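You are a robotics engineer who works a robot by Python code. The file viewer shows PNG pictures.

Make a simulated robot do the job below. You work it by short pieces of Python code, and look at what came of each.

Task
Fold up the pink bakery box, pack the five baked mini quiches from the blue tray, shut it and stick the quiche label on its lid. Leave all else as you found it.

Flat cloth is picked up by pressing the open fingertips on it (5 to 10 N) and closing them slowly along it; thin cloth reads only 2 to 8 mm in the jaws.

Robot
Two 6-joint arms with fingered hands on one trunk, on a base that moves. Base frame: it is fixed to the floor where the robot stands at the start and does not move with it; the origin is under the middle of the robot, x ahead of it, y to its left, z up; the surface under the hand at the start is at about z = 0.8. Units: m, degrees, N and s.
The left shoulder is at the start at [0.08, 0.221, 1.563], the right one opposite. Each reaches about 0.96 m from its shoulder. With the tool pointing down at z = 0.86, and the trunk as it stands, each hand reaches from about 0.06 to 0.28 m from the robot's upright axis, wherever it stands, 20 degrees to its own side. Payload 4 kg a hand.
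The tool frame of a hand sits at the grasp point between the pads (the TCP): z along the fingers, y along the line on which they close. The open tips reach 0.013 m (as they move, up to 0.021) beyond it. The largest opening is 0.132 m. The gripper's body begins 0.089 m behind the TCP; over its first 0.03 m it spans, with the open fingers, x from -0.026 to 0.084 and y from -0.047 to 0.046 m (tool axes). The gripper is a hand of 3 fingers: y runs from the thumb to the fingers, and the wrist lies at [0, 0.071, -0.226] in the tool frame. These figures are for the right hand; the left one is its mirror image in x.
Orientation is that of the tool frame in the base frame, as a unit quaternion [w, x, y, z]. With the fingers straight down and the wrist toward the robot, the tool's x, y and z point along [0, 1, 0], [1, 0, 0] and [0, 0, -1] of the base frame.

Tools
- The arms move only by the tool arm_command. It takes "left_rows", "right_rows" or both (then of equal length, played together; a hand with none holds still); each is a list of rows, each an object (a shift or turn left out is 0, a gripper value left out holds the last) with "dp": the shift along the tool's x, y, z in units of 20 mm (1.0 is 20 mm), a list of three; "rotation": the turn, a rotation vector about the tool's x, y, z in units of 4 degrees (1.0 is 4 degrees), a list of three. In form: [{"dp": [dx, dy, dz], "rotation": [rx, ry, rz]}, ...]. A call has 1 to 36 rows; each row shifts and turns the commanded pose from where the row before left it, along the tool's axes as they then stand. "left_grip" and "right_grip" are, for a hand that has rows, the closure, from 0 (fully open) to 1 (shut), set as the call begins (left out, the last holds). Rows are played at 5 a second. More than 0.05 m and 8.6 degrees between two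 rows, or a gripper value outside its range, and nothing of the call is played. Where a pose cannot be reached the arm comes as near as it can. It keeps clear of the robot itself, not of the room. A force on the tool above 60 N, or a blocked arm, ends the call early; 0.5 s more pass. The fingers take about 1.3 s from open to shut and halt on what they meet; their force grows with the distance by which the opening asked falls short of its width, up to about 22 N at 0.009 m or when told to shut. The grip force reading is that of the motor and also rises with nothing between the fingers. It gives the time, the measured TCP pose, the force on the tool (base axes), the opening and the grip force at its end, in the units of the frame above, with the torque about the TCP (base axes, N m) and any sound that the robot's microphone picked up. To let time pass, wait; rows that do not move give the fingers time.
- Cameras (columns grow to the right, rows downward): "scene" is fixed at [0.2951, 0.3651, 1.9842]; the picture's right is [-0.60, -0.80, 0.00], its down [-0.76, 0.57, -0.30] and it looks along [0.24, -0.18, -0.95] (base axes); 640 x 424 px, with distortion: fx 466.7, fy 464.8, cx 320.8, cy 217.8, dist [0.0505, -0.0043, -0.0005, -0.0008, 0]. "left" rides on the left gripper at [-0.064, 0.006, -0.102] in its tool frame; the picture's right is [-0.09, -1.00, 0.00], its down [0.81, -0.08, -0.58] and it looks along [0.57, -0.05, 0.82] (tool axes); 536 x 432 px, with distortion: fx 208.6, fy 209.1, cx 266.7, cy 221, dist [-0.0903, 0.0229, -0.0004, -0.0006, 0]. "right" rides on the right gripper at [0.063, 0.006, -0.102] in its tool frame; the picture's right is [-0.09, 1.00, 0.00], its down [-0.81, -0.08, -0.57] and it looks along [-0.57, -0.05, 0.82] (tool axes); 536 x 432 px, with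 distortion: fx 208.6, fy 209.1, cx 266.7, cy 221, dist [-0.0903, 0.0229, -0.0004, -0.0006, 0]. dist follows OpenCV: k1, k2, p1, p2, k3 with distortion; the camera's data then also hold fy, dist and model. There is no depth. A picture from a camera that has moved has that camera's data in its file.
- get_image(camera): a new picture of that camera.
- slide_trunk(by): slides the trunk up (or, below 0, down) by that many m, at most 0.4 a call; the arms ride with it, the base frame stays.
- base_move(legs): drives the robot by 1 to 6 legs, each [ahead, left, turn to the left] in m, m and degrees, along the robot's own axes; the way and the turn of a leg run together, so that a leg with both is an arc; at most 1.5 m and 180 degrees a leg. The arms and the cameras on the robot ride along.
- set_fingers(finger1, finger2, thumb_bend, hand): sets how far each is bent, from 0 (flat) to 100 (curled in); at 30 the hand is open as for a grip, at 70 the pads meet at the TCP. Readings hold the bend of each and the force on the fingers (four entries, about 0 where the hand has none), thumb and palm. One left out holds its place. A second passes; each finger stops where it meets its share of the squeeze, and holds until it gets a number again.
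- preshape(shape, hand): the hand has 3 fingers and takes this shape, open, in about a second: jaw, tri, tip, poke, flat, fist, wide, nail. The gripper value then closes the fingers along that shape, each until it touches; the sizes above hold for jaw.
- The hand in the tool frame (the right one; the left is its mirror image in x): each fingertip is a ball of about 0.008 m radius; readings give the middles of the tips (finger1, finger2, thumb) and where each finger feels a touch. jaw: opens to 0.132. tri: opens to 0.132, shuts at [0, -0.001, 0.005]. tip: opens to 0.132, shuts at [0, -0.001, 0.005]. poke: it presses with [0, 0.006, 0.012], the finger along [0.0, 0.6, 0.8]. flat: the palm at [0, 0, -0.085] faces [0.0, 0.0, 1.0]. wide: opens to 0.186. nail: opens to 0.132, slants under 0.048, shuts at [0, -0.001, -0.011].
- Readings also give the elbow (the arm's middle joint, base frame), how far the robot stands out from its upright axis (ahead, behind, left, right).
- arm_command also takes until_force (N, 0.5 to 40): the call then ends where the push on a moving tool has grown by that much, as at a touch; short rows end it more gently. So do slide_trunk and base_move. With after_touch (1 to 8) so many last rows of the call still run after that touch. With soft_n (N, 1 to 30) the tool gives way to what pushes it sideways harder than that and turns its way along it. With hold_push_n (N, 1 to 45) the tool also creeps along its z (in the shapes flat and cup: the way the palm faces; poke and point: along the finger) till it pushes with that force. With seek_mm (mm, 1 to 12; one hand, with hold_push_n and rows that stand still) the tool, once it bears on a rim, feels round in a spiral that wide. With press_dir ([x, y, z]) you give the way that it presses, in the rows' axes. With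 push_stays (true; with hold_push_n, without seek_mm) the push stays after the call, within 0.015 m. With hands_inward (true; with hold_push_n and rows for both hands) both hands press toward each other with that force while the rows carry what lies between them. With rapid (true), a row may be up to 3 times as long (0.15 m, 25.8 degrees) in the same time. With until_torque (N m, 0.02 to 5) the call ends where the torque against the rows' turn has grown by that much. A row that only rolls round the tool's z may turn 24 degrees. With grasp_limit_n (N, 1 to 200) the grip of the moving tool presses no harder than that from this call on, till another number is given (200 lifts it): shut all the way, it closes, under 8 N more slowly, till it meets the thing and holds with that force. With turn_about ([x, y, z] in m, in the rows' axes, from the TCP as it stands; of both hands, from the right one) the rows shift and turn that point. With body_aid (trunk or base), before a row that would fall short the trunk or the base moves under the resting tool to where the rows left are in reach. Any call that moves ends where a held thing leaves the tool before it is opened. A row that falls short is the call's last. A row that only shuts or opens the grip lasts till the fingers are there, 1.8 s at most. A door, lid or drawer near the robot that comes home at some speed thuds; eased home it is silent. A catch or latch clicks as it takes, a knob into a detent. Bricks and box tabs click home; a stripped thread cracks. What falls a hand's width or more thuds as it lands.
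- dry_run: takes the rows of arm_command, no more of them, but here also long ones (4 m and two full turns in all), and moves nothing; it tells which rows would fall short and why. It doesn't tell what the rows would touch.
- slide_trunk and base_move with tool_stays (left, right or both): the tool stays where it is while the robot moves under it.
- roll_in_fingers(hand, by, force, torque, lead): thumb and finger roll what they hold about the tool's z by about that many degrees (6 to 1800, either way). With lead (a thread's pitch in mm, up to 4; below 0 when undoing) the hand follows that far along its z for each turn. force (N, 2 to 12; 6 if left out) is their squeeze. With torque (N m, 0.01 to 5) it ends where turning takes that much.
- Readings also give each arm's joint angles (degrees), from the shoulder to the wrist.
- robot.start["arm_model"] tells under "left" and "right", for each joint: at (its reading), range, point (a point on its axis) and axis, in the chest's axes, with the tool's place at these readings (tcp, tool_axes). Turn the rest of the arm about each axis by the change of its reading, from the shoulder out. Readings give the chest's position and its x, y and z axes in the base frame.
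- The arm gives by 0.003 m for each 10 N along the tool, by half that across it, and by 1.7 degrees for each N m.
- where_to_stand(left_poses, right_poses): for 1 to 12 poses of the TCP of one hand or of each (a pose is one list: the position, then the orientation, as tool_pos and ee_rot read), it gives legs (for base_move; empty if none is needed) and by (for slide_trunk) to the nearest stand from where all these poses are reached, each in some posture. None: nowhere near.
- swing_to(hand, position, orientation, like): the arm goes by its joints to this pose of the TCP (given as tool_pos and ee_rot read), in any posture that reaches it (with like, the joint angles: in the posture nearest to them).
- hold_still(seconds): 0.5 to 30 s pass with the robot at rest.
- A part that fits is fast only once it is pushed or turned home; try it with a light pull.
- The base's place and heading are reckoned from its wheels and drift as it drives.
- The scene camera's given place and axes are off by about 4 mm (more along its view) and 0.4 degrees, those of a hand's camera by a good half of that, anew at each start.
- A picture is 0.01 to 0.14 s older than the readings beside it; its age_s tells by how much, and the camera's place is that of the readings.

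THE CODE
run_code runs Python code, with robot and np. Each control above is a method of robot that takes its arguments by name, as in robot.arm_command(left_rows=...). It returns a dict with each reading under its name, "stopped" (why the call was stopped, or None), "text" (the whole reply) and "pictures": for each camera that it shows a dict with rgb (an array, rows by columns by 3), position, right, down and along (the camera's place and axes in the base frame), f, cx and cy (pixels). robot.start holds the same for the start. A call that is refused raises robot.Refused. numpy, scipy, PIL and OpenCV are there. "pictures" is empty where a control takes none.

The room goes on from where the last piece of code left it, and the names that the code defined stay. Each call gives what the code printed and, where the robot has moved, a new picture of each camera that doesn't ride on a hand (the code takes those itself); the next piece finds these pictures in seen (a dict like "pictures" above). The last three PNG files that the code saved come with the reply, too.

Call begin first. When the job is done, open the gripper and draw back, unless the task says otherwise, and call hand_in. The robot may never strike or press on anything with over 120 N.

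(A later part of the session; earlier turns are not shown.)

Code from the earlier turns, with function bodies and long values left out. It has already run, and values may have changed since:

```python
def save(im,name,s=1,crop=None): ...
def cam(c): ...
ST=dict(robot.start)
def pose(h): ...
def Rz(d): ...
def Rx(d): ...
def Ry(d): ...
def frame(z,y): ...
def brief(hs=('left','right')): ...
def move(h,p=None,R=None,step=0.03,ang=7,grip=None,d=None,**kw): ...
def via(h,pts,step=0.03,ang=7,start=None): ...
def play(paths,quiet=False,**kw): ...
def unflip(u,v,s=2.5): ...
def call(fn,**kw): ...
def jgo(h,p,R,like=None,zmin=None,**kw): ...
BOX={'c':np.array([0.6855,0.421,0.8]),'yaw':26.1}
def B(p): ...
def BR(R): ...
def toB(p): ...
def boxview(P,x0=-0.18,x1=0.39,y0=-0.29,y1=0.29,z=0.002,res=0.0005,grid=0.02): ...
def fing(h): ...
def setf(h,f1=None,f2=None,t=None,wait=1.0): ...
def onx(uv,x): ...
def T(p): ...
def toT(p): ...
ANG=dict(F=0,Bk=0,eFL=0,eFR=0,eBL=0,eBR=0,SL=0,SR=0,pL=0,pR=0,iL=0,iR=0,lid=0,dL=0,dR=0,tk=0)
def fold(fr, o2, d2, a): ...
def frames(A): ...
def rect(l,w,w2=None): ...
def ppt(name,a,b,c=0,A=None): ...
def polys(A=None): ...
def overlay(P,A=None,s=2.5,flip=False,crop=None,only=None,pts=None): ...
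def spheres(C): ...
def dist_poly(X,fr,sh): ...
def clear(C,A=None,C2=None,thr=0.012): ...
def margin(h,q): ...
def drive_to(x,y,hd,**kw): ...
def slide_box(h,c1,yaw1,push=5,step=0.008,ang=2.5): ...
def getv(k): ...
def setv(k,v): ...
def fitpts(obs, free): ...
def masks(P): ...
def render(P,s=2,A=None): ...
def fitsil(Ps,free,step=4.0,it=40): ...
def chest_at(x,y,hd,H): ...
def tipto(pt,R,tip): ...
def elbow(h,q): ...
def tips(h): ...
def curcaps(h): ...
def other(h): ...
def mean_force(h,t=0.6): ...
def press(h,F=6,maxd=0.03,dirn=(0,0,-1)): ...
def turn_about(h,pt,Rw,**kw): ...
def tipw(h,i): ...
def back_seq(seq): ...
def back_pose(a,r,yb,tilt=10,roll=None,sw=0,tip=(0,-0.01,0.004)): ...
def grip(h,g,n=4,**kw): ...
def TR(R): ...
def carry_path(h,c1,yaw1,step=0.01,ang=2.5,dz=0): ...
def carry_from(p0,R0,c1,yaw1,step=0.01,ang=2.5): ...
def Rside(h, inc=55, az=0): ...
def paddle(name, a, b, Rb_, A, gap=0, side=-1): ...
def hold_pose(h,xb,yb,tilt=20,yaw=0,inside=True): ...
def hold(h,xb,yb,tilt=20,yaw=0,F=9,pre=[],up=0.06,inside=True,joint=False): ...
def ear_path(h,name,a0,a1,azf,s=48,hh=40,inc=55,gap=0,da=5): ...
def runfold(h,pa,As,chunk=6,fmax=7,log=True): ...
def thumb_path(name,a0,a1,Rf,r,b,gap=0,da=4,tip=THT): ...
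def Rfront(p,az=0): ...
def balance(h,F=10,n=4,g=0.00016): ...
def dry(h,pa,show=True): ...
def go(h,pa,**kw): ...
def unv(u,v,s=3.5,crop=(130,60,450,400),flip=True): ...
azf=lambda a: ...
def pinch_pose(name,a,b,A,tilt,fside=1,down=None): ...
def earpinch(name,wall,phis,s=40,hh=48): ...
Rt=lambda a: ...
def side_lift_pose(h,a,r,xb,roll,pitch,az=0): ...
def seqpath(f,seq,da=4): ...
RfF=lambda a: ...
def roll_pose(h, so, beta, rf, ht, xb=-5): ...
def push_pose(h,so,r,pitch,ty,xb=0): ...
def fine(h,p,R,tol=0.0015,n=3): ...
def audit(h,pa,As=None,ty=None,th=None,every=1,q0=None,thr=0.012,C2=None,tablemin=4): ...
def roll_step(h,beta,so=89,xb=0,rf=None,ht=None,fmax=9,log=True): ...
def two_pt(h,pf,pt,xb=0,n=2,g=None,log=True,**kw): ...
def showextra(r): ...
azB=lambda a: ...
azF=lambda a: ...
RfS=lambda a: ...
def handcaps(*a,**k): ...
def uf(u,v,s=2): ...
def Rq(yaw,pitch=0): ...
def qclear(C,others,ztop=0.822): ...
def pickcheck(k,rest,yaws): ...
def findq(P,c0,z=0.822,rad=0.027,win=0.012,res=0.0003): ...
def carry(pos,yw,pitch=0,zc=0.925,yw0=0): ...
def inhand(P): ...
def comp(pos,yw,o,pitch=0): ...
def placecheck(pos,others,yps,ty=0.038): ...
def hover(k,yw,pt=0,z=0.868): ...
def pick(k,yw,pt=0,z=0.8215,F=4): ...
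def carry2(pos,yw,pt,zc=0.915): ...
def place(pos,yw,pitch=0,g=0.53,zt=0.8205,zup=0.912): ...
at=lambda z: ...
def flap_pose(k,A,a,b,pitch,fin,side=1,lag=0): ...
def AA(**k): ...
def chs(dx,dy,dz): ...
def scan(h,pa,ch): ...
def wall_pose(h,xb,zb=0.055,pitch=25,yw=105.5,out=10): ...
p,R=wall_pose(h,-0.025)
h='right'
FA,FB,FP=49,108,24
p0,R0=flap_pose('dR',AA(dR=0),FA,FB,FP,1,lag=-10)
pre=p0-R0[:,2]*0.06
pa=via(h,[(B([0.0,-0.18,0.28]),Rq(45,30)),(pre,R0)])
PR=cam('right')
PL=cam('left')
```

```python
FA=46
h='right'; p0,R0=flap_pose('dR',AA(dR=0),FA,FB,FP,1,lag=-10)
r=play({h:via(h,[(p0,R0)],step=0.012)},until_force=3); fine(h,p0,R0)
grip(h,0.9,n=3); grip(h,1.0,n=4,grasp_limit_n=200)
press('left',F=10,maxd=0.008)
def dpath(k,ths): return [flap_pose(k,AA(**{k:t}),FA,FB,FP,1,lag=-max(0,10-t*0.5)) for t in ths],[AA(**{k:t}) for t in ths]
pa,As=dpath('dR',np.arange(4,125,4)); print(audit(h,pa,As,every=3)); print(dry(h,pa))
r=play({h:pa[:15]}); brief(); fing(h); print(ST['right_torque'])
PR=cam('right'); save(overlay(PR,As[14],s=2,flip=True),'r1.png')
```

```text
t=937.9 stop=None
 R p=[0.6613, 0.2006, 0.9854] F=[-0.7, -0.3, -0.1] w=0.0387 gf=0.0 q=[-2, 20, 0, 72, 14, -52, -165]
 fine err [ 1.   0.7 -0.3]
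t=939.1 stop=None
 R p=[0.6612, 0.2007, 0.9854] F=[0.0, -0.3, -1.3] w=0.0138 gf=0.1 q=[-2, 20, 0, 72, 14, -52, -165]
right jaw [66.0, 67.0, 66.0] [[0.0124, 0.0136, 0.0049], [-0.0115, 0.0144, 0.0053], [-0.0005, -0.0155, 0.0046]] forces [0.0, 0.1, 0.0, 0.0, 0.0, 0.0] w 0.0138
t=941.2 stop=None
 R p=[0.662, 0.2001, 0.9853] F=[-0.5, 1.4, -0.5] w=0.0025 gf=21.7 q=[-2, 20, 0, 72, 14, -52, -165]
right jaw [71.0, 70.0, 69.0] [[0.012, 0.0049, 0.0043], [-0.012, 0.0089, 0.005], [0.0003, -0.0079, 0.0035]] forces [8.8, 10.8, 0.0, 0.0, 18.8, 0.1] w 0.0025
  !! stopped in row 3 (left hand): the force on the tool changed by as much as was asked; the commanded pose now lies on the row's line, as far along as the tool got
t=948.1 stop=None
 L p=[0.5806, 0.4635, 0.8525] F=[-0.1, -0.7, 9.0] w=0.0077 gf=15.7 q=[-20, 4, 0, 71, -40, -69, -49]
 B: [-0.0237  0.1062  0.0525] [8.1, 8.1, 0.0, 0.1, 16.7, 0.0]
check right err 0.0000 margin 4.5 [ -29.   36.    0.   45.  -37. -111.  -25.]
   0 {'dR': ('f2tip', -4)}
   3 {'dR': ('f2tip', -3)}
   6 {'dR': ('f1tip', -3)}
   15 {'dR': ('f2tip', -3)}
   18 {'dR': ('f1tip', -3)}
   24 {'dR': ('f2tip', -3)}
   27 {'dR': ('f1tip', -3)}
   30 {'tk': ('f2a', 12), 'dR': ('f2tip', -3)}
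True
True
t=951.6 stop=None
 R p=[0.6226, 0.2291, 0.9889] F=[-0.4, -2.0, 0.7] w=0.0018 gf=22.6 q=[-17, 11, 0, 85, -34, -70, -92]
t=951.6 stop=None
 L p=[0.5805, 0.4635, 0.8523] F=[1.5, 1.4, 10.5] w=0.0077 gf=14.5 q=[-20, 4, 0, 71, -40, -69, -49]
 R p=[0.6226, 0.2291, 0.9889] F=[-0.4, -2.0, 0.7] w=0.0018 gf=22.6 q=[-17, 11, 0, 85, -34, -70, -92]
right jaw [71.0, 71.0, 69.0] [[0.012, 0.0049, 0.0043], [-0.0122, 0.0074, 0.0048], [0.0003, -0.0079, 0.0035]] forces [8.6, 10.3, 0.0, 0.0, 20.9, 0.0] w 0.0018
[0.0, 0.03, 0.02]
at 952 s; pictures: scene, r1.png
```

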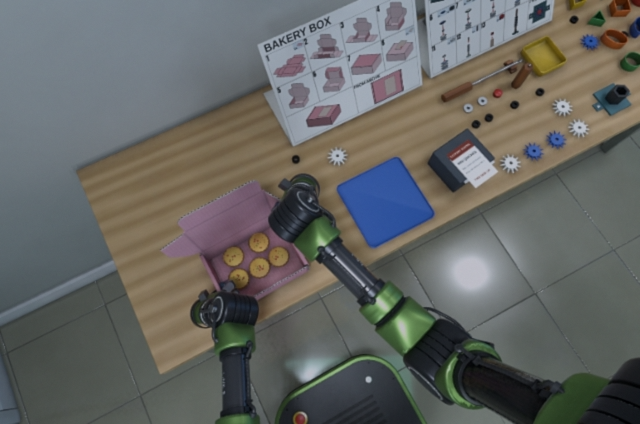

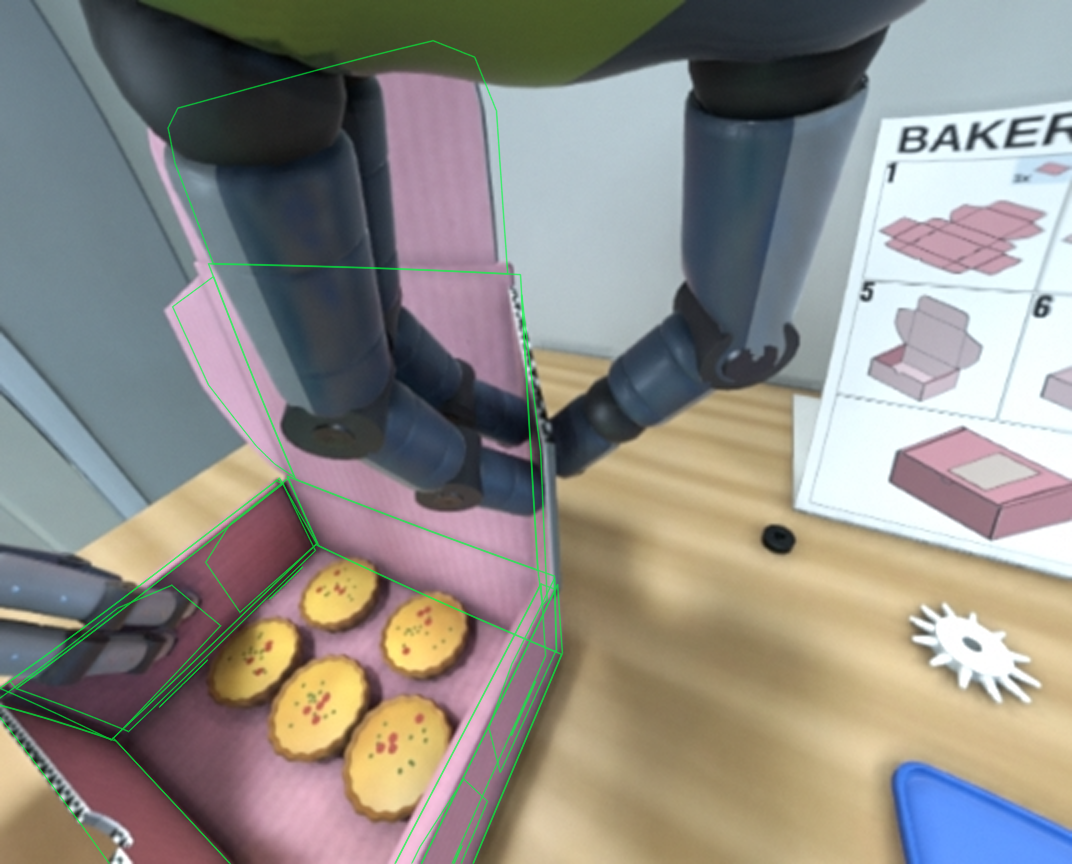

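```python
r=play({h:pa[15:30]}); brief(); fing(h); print(ST['right_torque'])
PR=cam('right'); save(overlay(PR,As[29],s=2,flip=True),'r1.png')
PL=cam('left'); save(overlay(PL,As[29],s=2,flip=True),'l1.png')
```

```text
t=955.1 stop=None
 R p=[0.6287, 0.2758, 0.9885] F=[-0.4, -1.3, -0.2] w=0.0018 gf=22.0 q=[-29, 32, 0, 52, -39, -110, -31]
t=955.1 stop=None
 L p=[0.5805, 0.4638, 0.8522] F=[1.1, 1.2, 9.3] w=0.0078 gf=14.8 q=[-20, 4, 0, 71, -40, -69, -49]
 R p=[0.6287, 0.2758, 0.9885] F=[-0.4, -1.3, -0.2] w=0.0018 gf=22.0 q=[-29, 32, 0, 52, -39, -110, -31]
right jaw [71.0, 71.0, 69.0] [[0.012, 0.0049, 0.0043], [-0.0126, 0.0074, 0.0034], [0.0003, -0.0079, 0.0035]] forces [9.2, 10.1, 0.1, 0.1, 20.8, 0.0] w 0.0018
[-0.03, 0.04, 0.05]
at 955 s; pictures: scene, r1.png, l1.png
```

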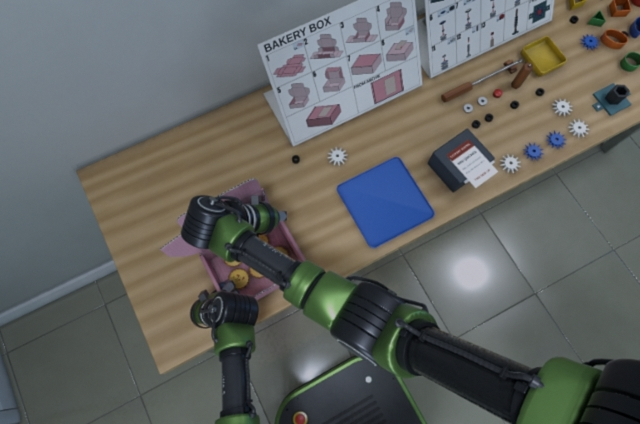

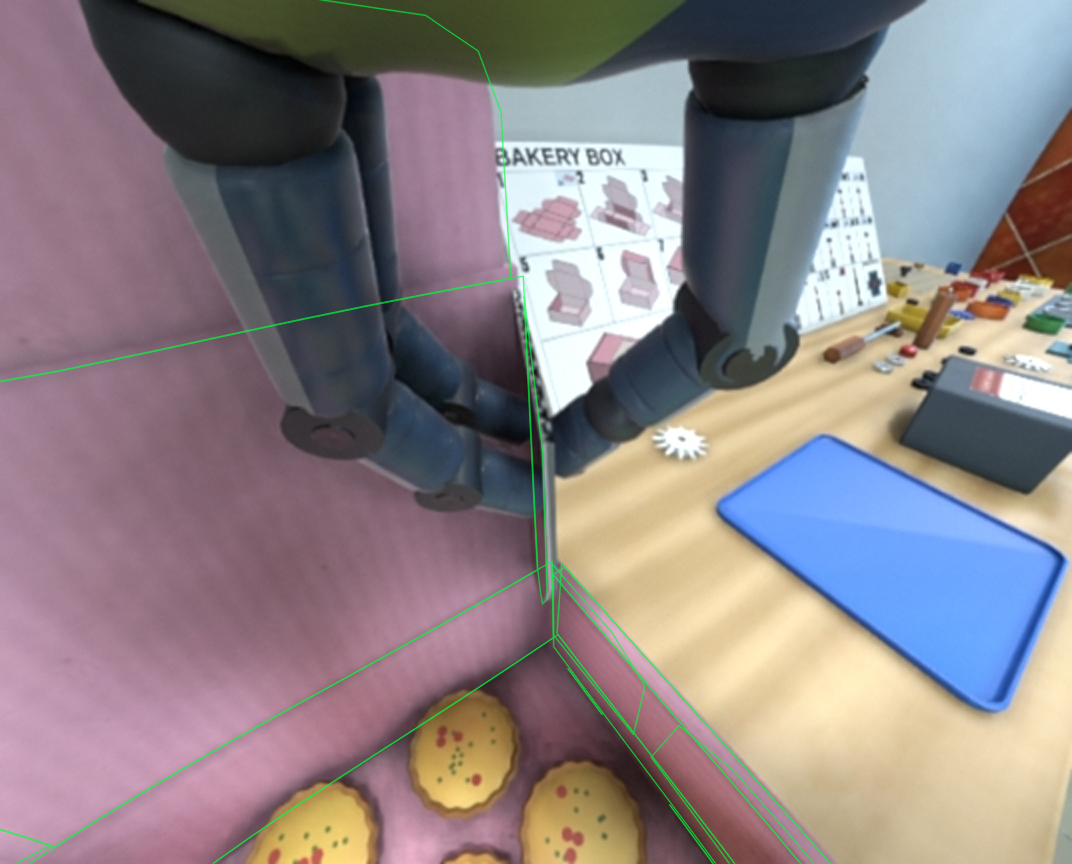

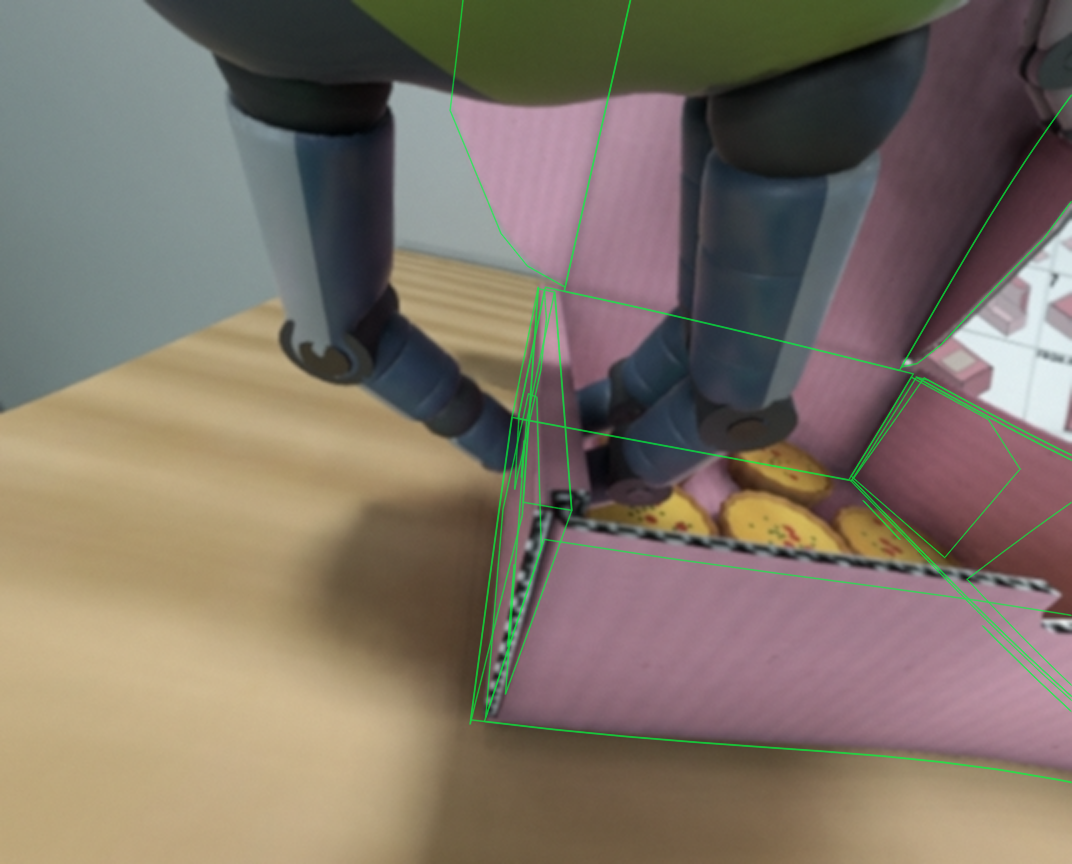

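```python
r=play({h:pa[30:31]*2}); 
pb,Ab=dpath('dR',np.arange(120,95,-4)); r=play({h:pb})
grip(h,0.85,n=3); grip(h,0.72,n=3)
PR=cam('right'); save(overlay(PR,AA(dR=88),s=2,flip=True),'r1.png')
p,R=pose(h); r=play({h:via(h,[(p-R[:,2]*0.06,R)],step=0.015)})
PR2=cam('right'); save(overlay(PR2,AA(dR=88),s=3,flip=True,crop=(130,60,450,400)),'r2.png')
```

```text
t=955.9 stop=None
 R p=[0.6315, 0.2793, 0.988] F=[0.3, -1.2, 0.9] w=0.0018 gf=22.3 q=[-28, 35, 0, 47, -37, -111, -26]
t=957.9 stop=None
 R p=[0.6199, 0.2601, 0.9902] F=[0.4, 1.2, -1.8] w=0.0024 gf=22.8 q=[-27, 20, 0, 72, -45, -98, -55]
t=960.1 stop=None
 R p=[0.6197, 0.2588, 0.99] F=[-0.6, -1.5, 1.4] w=0.0206 gf=0.1 q=[-27, 20, 0, 72, -45, -98, -55]
right jaw [64.0, 64.0, 63.0] [[0.0124, 0.0177, 0.0051], [-0.0122, 0.0171, 0.0047], [0.0006, -0.02, 0.004]] forces [0.1, 0.0, 0.0, 0.0, 0.3, 0.1] w 0.0206
t=961.3 stop=None
 R p=[0.62, 0.2589, 0.99] F=[0.2, 0.5, 0.5] w=0.0367 gf=0.1 q=[-27, 20, 0, 72, -45, -98, -55]
right jaw [59.0, 59.0, 59.0] [[0.0122, 0.0253, 0.0059], [-0.0115, 0.0264, 0.0053], [-0.0004, -0.0283, 0.0034]] forces [0.0, 0.0, 0.1, 0.1, 0.0, 0.0] w 0.0367
t=962.6 stop=None
 R p=[0.5996, 0.265, 1.0438] F=[0.4, -0.2, 0.0] w=0.0367 gf=0.1 q=[-28, 17, 0, 85, -46, -106, -62]
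at 963 s; pictures: scene, r1.png, r2.png
```

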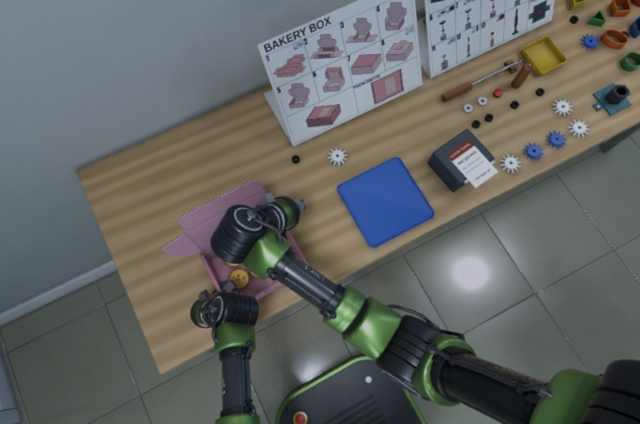

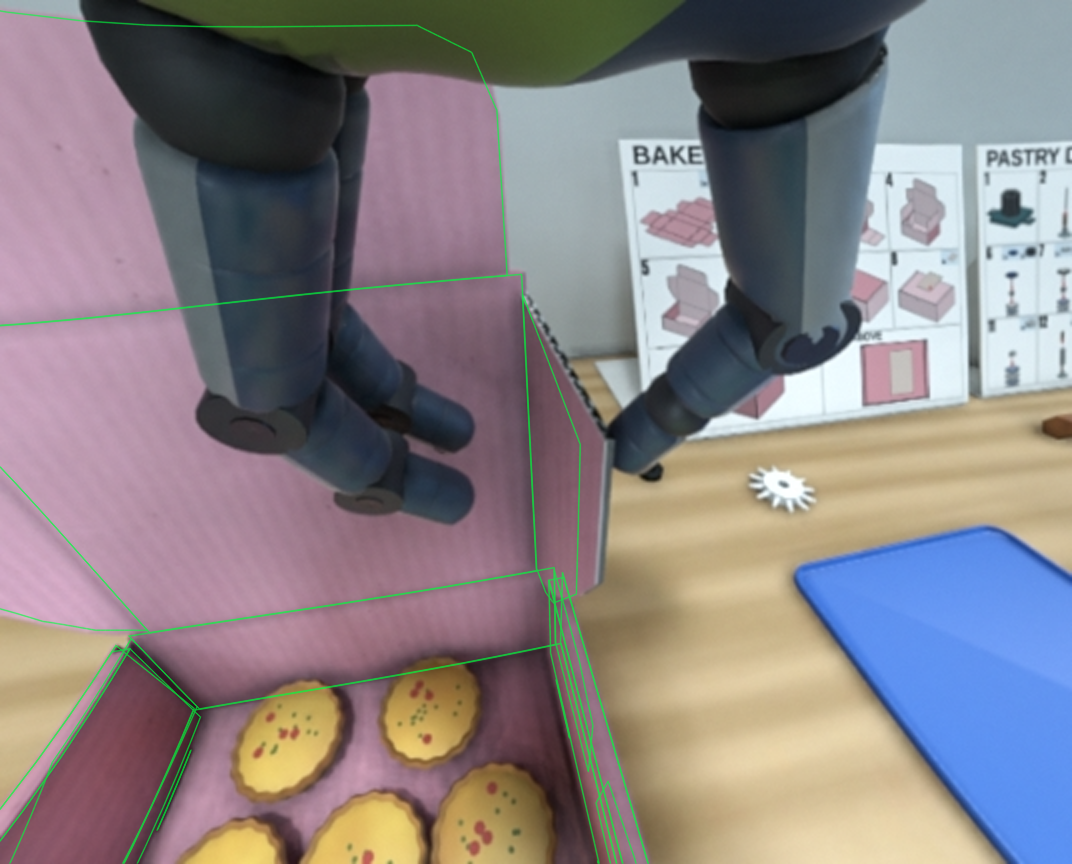

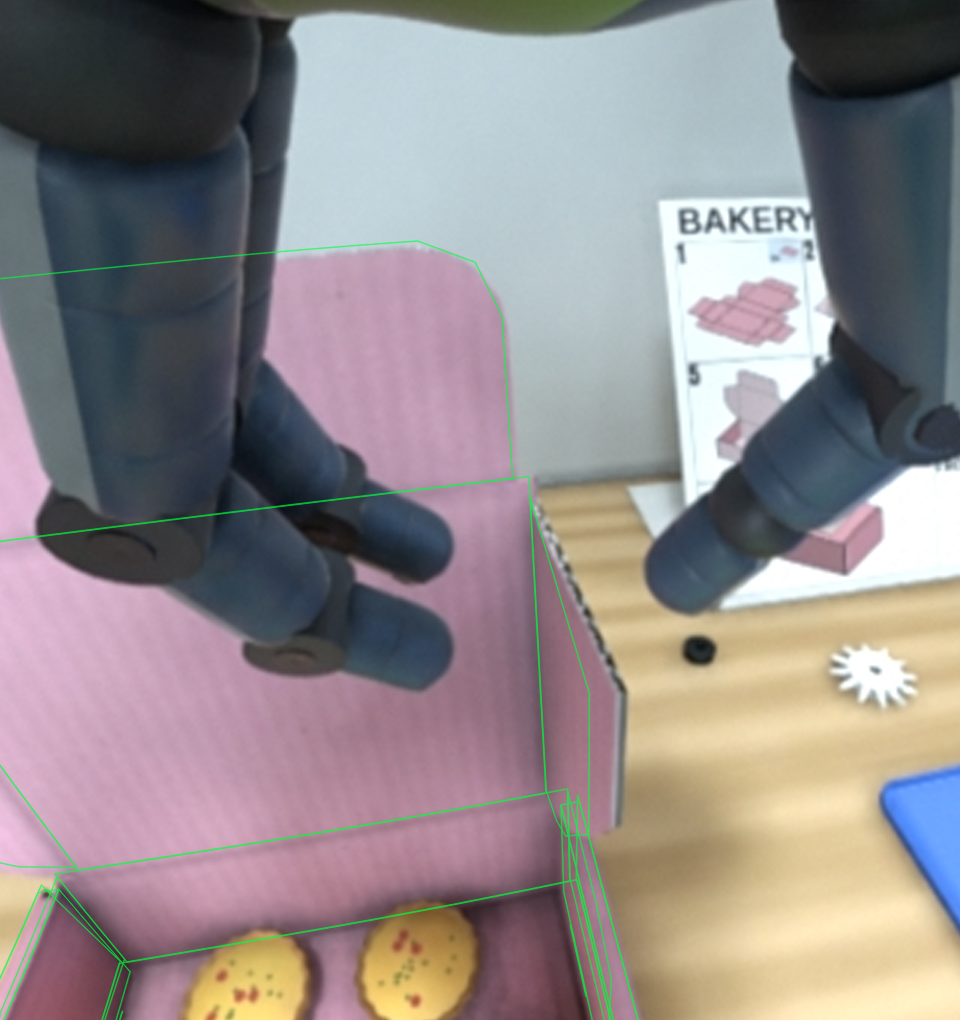

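```python
cr=(130,60,450,400)
U=lambda u,v: unv(u,v,3,cr)
ANG['dR']=80
fitpts([(PR2,U(624,691),'dR',65,122),(PR2,U(619,823),'dR',65,65),(PR2,U(535,500),'dR',0,143),(PR2,U(58,876),'Bk',73,106.5)],['dR','y'])
save(overlay(PR2,s=3,flip=True,crop=cr),'r2.png')
```

```text
{'dR': 81.1, 'y': np.float64(353.8)} res [ 0.   2.3  0.6 -0.7  0.5  1.4  0.   1.1]
at 963 s; pictures: r2.png
```

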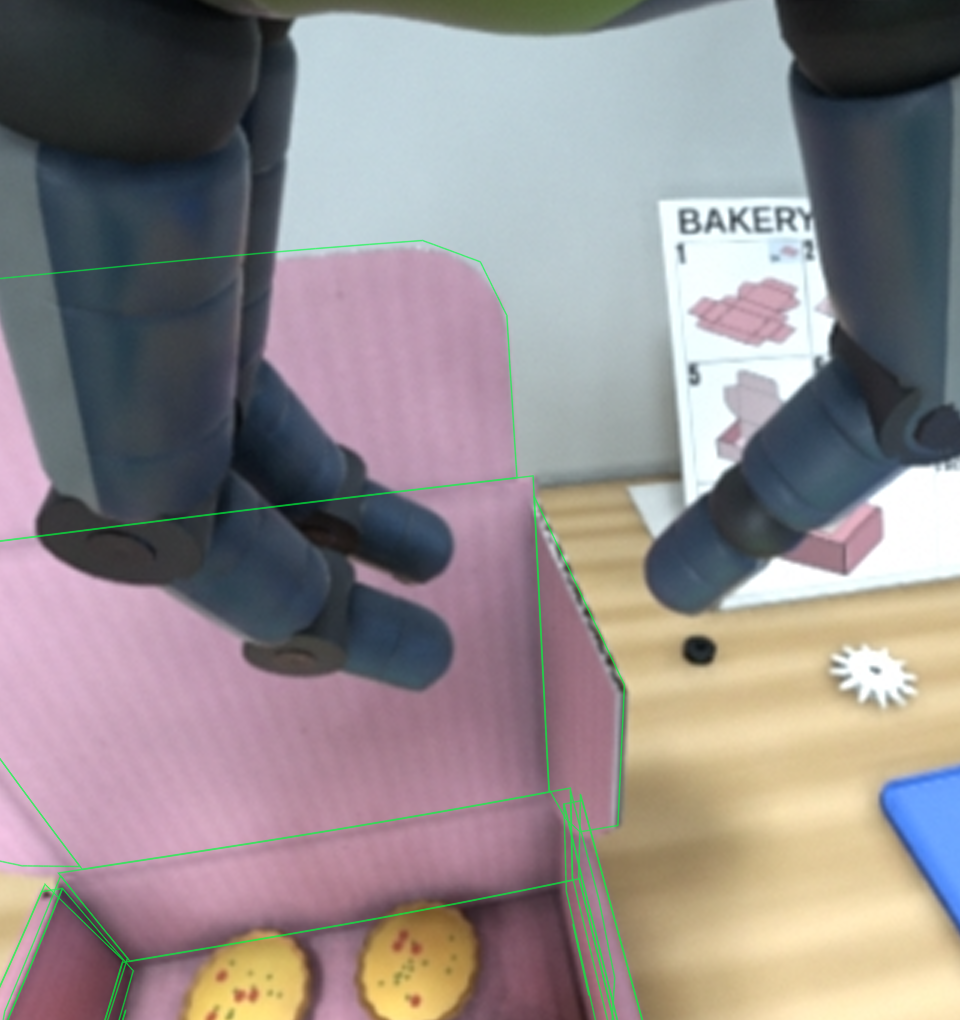

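```python
h='right'
def dpath2(k,ths): return [flap_pose(k,AA(**{k:t}),FA,FB,FP,1,lag=max(0,(t-112)*0.4)) for t in ths],[AA(**{k:t}) for t in ths]
p0,R0=dpath2('dR',[83])[0][0]
pa=via(h,[(p0-R0[:,2]*0.055,R0),(p0,R0)],step=0.012); print(audit(h,pa)); go(h,pa); fine(h,p0,R0)
grip(h,0.9,n=3); grip(h,1.0,n=4)
pa,As=dpath2('dR',list(np.arange(87,132,4))+[132.5]); print(audit(h,pa,As,every=4)); go(h,pa+[pa[-1]]); brief(); fing(h); print(toB(pose(h)[0]),toB(pa[-1][0]))
PR=cam('right'); save(overlay(PR,As[-1],s=2,flip=True),'r1.png')
pb,Ab=dpath2('dR',np.arange(128,99,-4)); r=play({h:pb})
grip(h,0.85,n=3); grip(h,0.72,n=3)
p,R=pose(h); r=play({h:via(h,[(p-R[:,2]*0.06,R)],step=0.015)})
PR2=cam('right'); save(overlay(PR2,AA(dR=88),s=3,flip=True,crop=cr),'r2.png')
```

```text
check right err 0.0000 margin 14.3 [-23.  16.   0.  78. -43. -88. -68.]
True
t=964.5 stop=None
 R p=[0.6186, 0.2444, 0.9892] F=[-0.1, -0.2, 0.3] w=0.0367 gf=0.0 q=[-23, 15, 0, 79, -43, -89, -68]
 fine err [-1.2 -0.7  0.7]
t=967.8 stop=None
 R p=[0.6181, 0.2456, 0.9899] F=[0.5, 0.4, -0.5] w=0.0126 gf=0.1 q=[-24, 15, 0, 79, -43, -88, -68]
right jaw [66.0, 66.0, 66.0] [[0.0117, 0.0138, 0.0048], [-0.0122, 0.0142, 0.0054], [0.0001, -0.0145, 0.0035]] forces [0.1, 0.0, 0.0, 0.1, 0.0, 0.1] w 0.0126
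t=969.2 stop=None
 R p=[0.6182, 0.2457, 0.9895] F=[1.1, 1.2, -0.1] w=0.0000 gf=22.0 q=[-24, 15, 0, 79, -43, -88, -68]
right jaw [71.0, 70.0, 71.0] [[0.0115, 0.0064, 0.0049], [-0.0116, 0.0066, 0.0049], [0.0006, -0.0068, 0.0031]] forces [11.4, 10.3, 0.1, 0.1, 21.7, 0.0] w 0.0
check right err 0.0001 margin 5.6 [ -29.   38.    0.   42.  -36. -109.  -24.]
   0 {'dR': ('f2tip', -3)}
   4 {'dR': ('f1tip', -3)}
   12 {'lid': ('f2a', 8), 'tk': ('f2a', 7), 'dR': ('f1tip', -4)}
True
t=972.4 stop=None
 R p=[0.6373, 0.2816, 0.9893] F=[-0.9, -2.5, 1.3] w=0.0000 gf=21.6 q=[-29, 37, 0, 45, -36, -111, -25]
t=972.4 stop=None
 L p=[0.5796, 0.4643, 0.8534] F=[0.9, 2.3, 7.9] w=0.0078 gf=15.2 q=[-20, 4, 0, 71, -40, -69, -49]
 R p=[0.6373, 0.2816, 0.9893] F=[-0.9, -2.5, 1.3] w=0.0000 gf=21.6 q=[-29, 37, 0, 45, -36, -111, -25]
right jaw [71.0, 71.0, 71.0] [[0.0115, 0.0064, 0.0049], [-0.0116, 0.0066, 0.0049], [0.0006, -0.0068, 0.0031]] forces [11.7, 9.1, 0.1, 0.0, 23.6, 0.1] w 0.0
[ 0.056  -0.0654  0.1893] [ 0.0546 -0.0649  0.1881]
t=974.5 stop=None
 R p=[0.6211, 0.262, 0.9874] F=[1.0, -0.6, -0.6] w=0.0000 gf=22.2 q=[-27, 22, 0, 70, -44, -100, -52]
t=976.1 stop=None
 R p=[0.6207, 0.2622, 0.9877] F=[-0.2, 0.1, 0.8] w=0.0205 gf=0.2 q=[-27, 22, 0, 70, -44, -100, -52]
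right jaw [64.0, 64.0, 64.0] [[0.0119, 0.0182, 0.0044], [-0.0115, 0.0182, 0.0054], [0.0007, -0.0196, 0.0034]] forces [0.0, 0.0, 0.0, 0.0, 0.0, 0.0] w 0.0205
t=977.3 stop=None
 R p=[0.6207, 0.2621, 0.9876] F=[0.3, 0.1, 0.0] w=0.0374 gf=0.0 q=[-27, 22, 0, 70, -44, -100, -52]
right jaw [59.0, 59.0, 59.0] [[0.0118, 0.0266, 0.0048], [-0.012, 0.0272, 0.0051], [0.0007, -0.0281, 0.0045]] forces [0.0, 0.1, 0.0, 0.1, 0.0, 0.0] w 0.0374
t=978.7 stop=None
 R p=[0.5997, 0.268, 1.0449] F=[0.0, 0.0, 0.4] w=0.0374 gf=0.0 q=[-28, 19, 0, 83, -46, -109, -59]
at 979 s; pictures: scene, r1.png, r2.png
```

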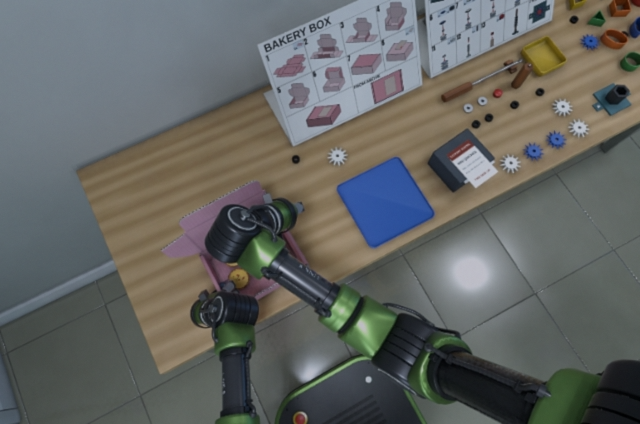

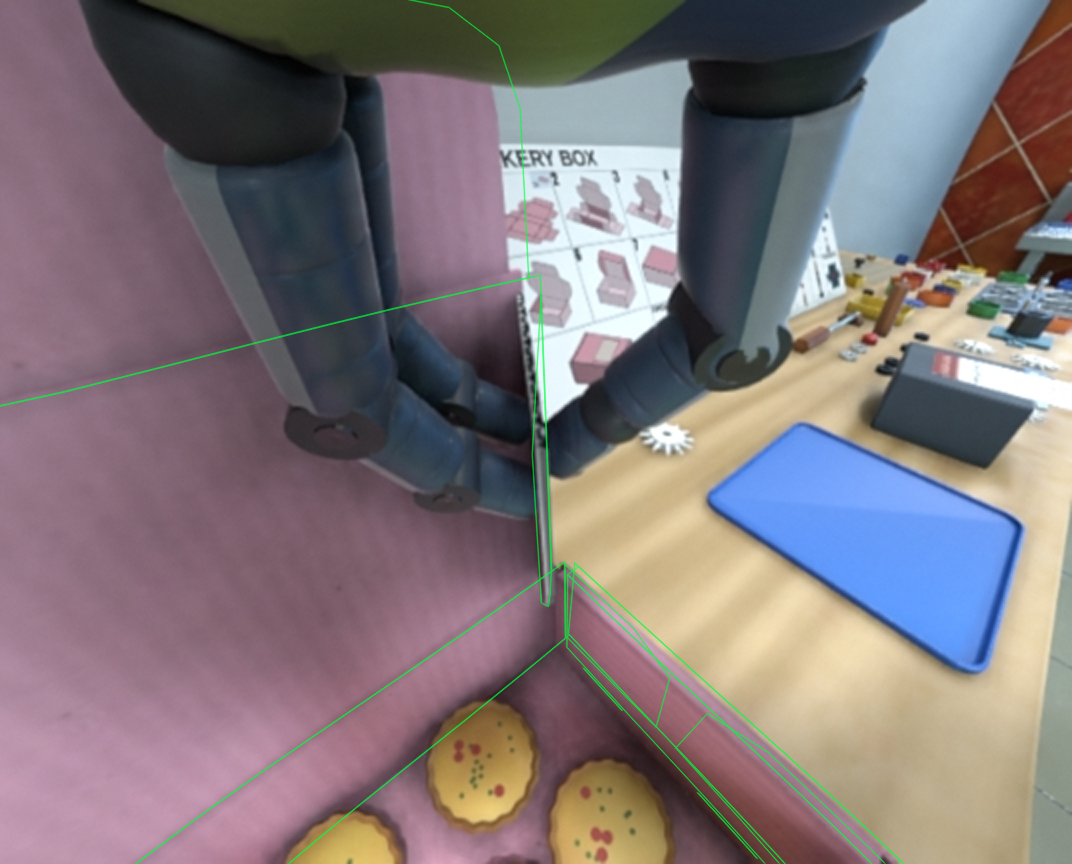

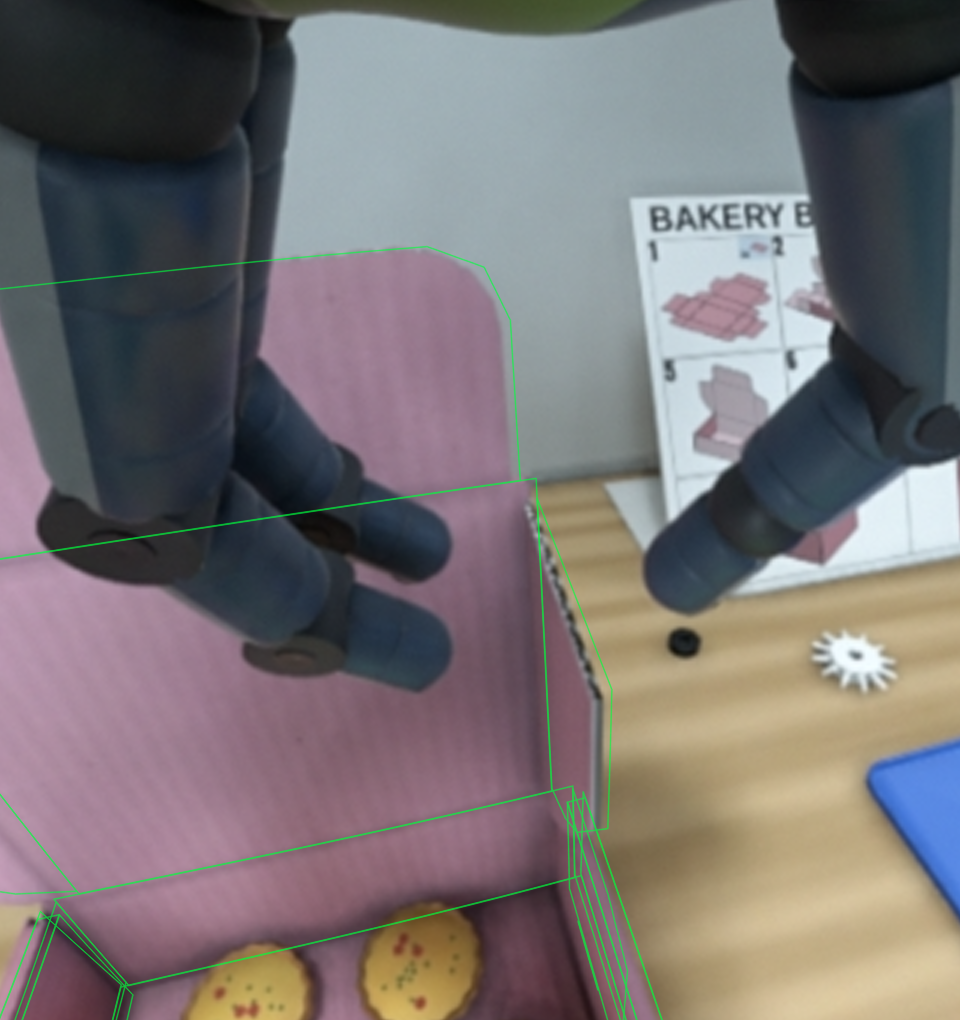

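```python
fitpts([(PR2,U(598,695),'dR',65,122),(PR2,U(598,828),'dR',65,65),(PR2,U(529,505),'dR',0,143),(PR2,U(47,905),'Bk',73,106.5)],['dR','y','x'])
h='right'
pa=via(h,[(B([-0.04,-0.17,0.24]),Rq(10,35))]); print(audit(h,pa)); go(h,pa)
h='left'; move(h,d=[0,0,0.0015],quiet=True)
for g in (0.92,0.84,0.72): r=grip(h,g,n=3,grasp_limit_n=200)
p,R=pose(h); RL=Rz(BOX['yaw']-10)@Ry(-35)@frame([0,0,-1],[0,-1,0])
pa=via(h,[(p+[0,0,0.05],R),(B([-0.05,0.14,0.22]),RL)],step=0.02); print(audit(h,pa)); go(h,pa)
bx,by,hd=ST['robot x, y, heading']; print('robot in box frame',toB([bx,by,0.8]))
```

```text
{'dR': 88.6, 'y': np.float64(356.5), 'x': np.float64(590.0)} res [-0.5  0.3  0.2 -1.7  0.1  1.5  0.5  1. ]
check right err 0.0000 margin 12.0 [-20.  -8.   0. 110. -46. -79. -68.]
True
t=980.0 stop=None
 R p=[0.5299, 0.1921, 1.0413] F=[-0.6, 0.9, -1.1] w=0.0374 gf=0.1 q=[-20, -8, 0, 111, -46, -79, -69]
t=982.2 stop=None
 L p=[0.5798, 0.4631, 0.8538] F=[0.4, -1.0, -0.3] w=0.0102 gf=0.0 q=[-20, 4, 0, 71, -40, -69, -49]
left jaw [67.0, 67.0, 67.0] [[-0.0118, 0.0134, 0.0052], [0.0124, 0.013, 0.0048], [-0.0004, -0.0129, 0.0045]] forces [0.2, 0.3, 0.0, 0.1, 0.2, 0.0] w 0.0102
t=983.2 stop=None
 L p=[0.5799, 0.4632, 0.8537] F=[0.3, 0.7, 0.0] w=0.0212 gf=0.0 q=[-20, 4, 0, 71, -40, -69, -49]
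left jaw [64.0, 64.0, 64.0] [[-0.0122, 0.0181, 0.005], [0.0122, 0.0189, 0.0051], [-0.0003, -0.0197, 0.0043]] forces [0.0, 0.0, 0.0, 0.0, 0.0, 0.0] w 0.0212
t=984.4 stop=None
 L p=[0.5799, 0.4631, 0.8537] F=[-1.6, -0.4, -0.2] w=0.0369 gf=0.0 q=[-20, 4, 0, 71, -40, -69, -49]
left jaw [59.0, 59.0, 59.0] [[-0.012, 0.0255, 0.0053], [0.0119, 0.0276, 0.0046], [0.0005, -0.0276, 0.0038]] forces [0.0, 0.0, 0.0, 0.0, 0.1, 0.0] w 0.0369
check left err 0.0000 margin 36.2 [-21. -10.   0. 109. -47. -79. -64.]
   0 {'SL': ('thtip', 12)}
True
t=987.0 stop=None
 L p=[0.5602, 0.5036, 1.0166] F=[0.5, 0.9, -0.4] w=0.0369 gf=0.0 q=[-21, -10, 0, 109, -47, -78, -63]
robot in box frame [-0.5635 -0.0075  0.    ]
at 987 s; pictures: scene
```

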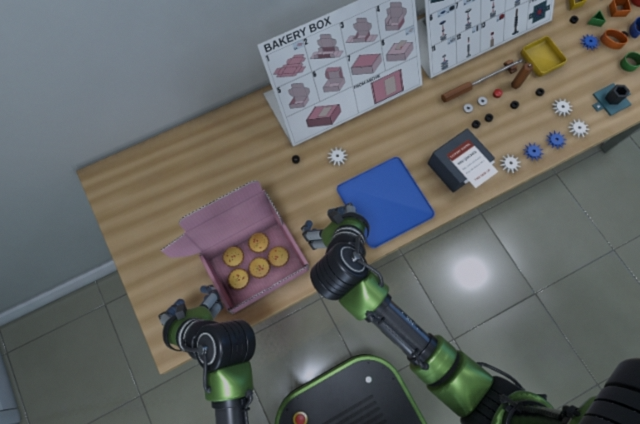

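```python
h='right'; p,R=wall_pose(h,-0.028)
pa=via(h,[(p-R[:,2]*0.03+[0,0,0.05],R)]); print(audit(h,pa)); go(h,pa); fine(h,*pa[-1])
PR=cam('right'); save(overlay(PR,s=2,flip=True,pts=np.array([p])),'r1.png')
pa=via(h,[(p+[0,0,0.035],R),(p,R)],step=0.01); print(audit(h,pa)); r=go(h,pa,until_force=3); fine(h,p,R)
grip(h,0.86,n=3,grasp_limit_n=15); r=grip(h,1.0,n=7,grasp_limit_n=15)
h='left'
p0,R0=flap_pose('dL',AA(dL=0),FA,FB,FP,1,lag=-10)
pre=p0-R0[:,2]*0.06
pa=via(h,[(B([0.0,0.18,0.28]),Rz(BOX['yaw']-45)@Ry(-30)@frame([0,0,-1],[0,-1,0])),(pre,R0)]); print(audit(h,pa)); go(h,pa); fine(h,pre,R0)
PL=cam('left'); save(overlay(PL,s=2,flip=True,pts=np.array([p0])),'l1.png')
```

```text
check right err 0.0000 margin 33.9 [-24.   0.   0.  88. -38. -81. -56.]
True
t=988.5 stop=None
 R p=[0.5374, 0.2552, 0.9319] F=[0.1, 0.5, 0.1] w=0.0374 gf=0.1 q=[-25, 0, 0, 88, -38, -81, -56]
 fine err [-0.   0.9 -0.6]
check right err 0.0002 margin 35.5 [-24.   6.   0.  68. -40. -70. -47.]
True
t=993.2 stop=None
 R p=[0.5467, 0.2541, 0.8541] F=[-1.3, 0.5, 0.0] w=0.0374 gf=0.0 q=[-24, 5, 0, 70, -40, -70, -48]
 fine err [-0.1  0.3 -1.8]
t=996.4 stop=None
 R p=[0.5483, 0.256, 0.8533] F=[1.0, 0.0, -0.4] w=0.0189 gf=0.0 q=[-24, 5, 0, 69, -40, -70, -47]
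right jaw [64.0, 64.0, 64.0] [[0.0121, 0.0168, 0.0046], [-0.0122, 0.0169, 0.0049], [0.0003, -0.0194, 0.0042]] forces [0.1, 0.0, 0.0, 0.0, 0.0, 0.0] w 0.0189
t=998.4 stop=None
 R p=[0.5485, 0.2563, 0.8532] F=[-0.2, -0.2, 0.2] w=0.0056 gf=14.3 q=[-24, 5, 0, 69, -40, -70, -47]
right jaw [69.0, 69.0, 68.0] [[0.0116, 0.01, 0.0055], [-0.0116, 0.0098, 0.005], [-0.0005, -0.0118, 0.0036]] forces [6.6, 7.4, 0.0, 0.0, 14.6, 0.0] w 0.0056
check left err 0.0000 margin 4.8 [   5.   19.    0.   82.   16.  -62. -167.]
True
t=1002.3 stop=None
 L p=[0.6984, 0.5119, 1.0423] F=[-0.8, -0.1, 0.4] w=0.0369 gf=0.1 q=[5, 18, 0, 84, 15, -63, -167]
 fine err [ 0.4 -0.9 -0.6]
at 1005 s; pictures: scene, r1.png, l1.png
```

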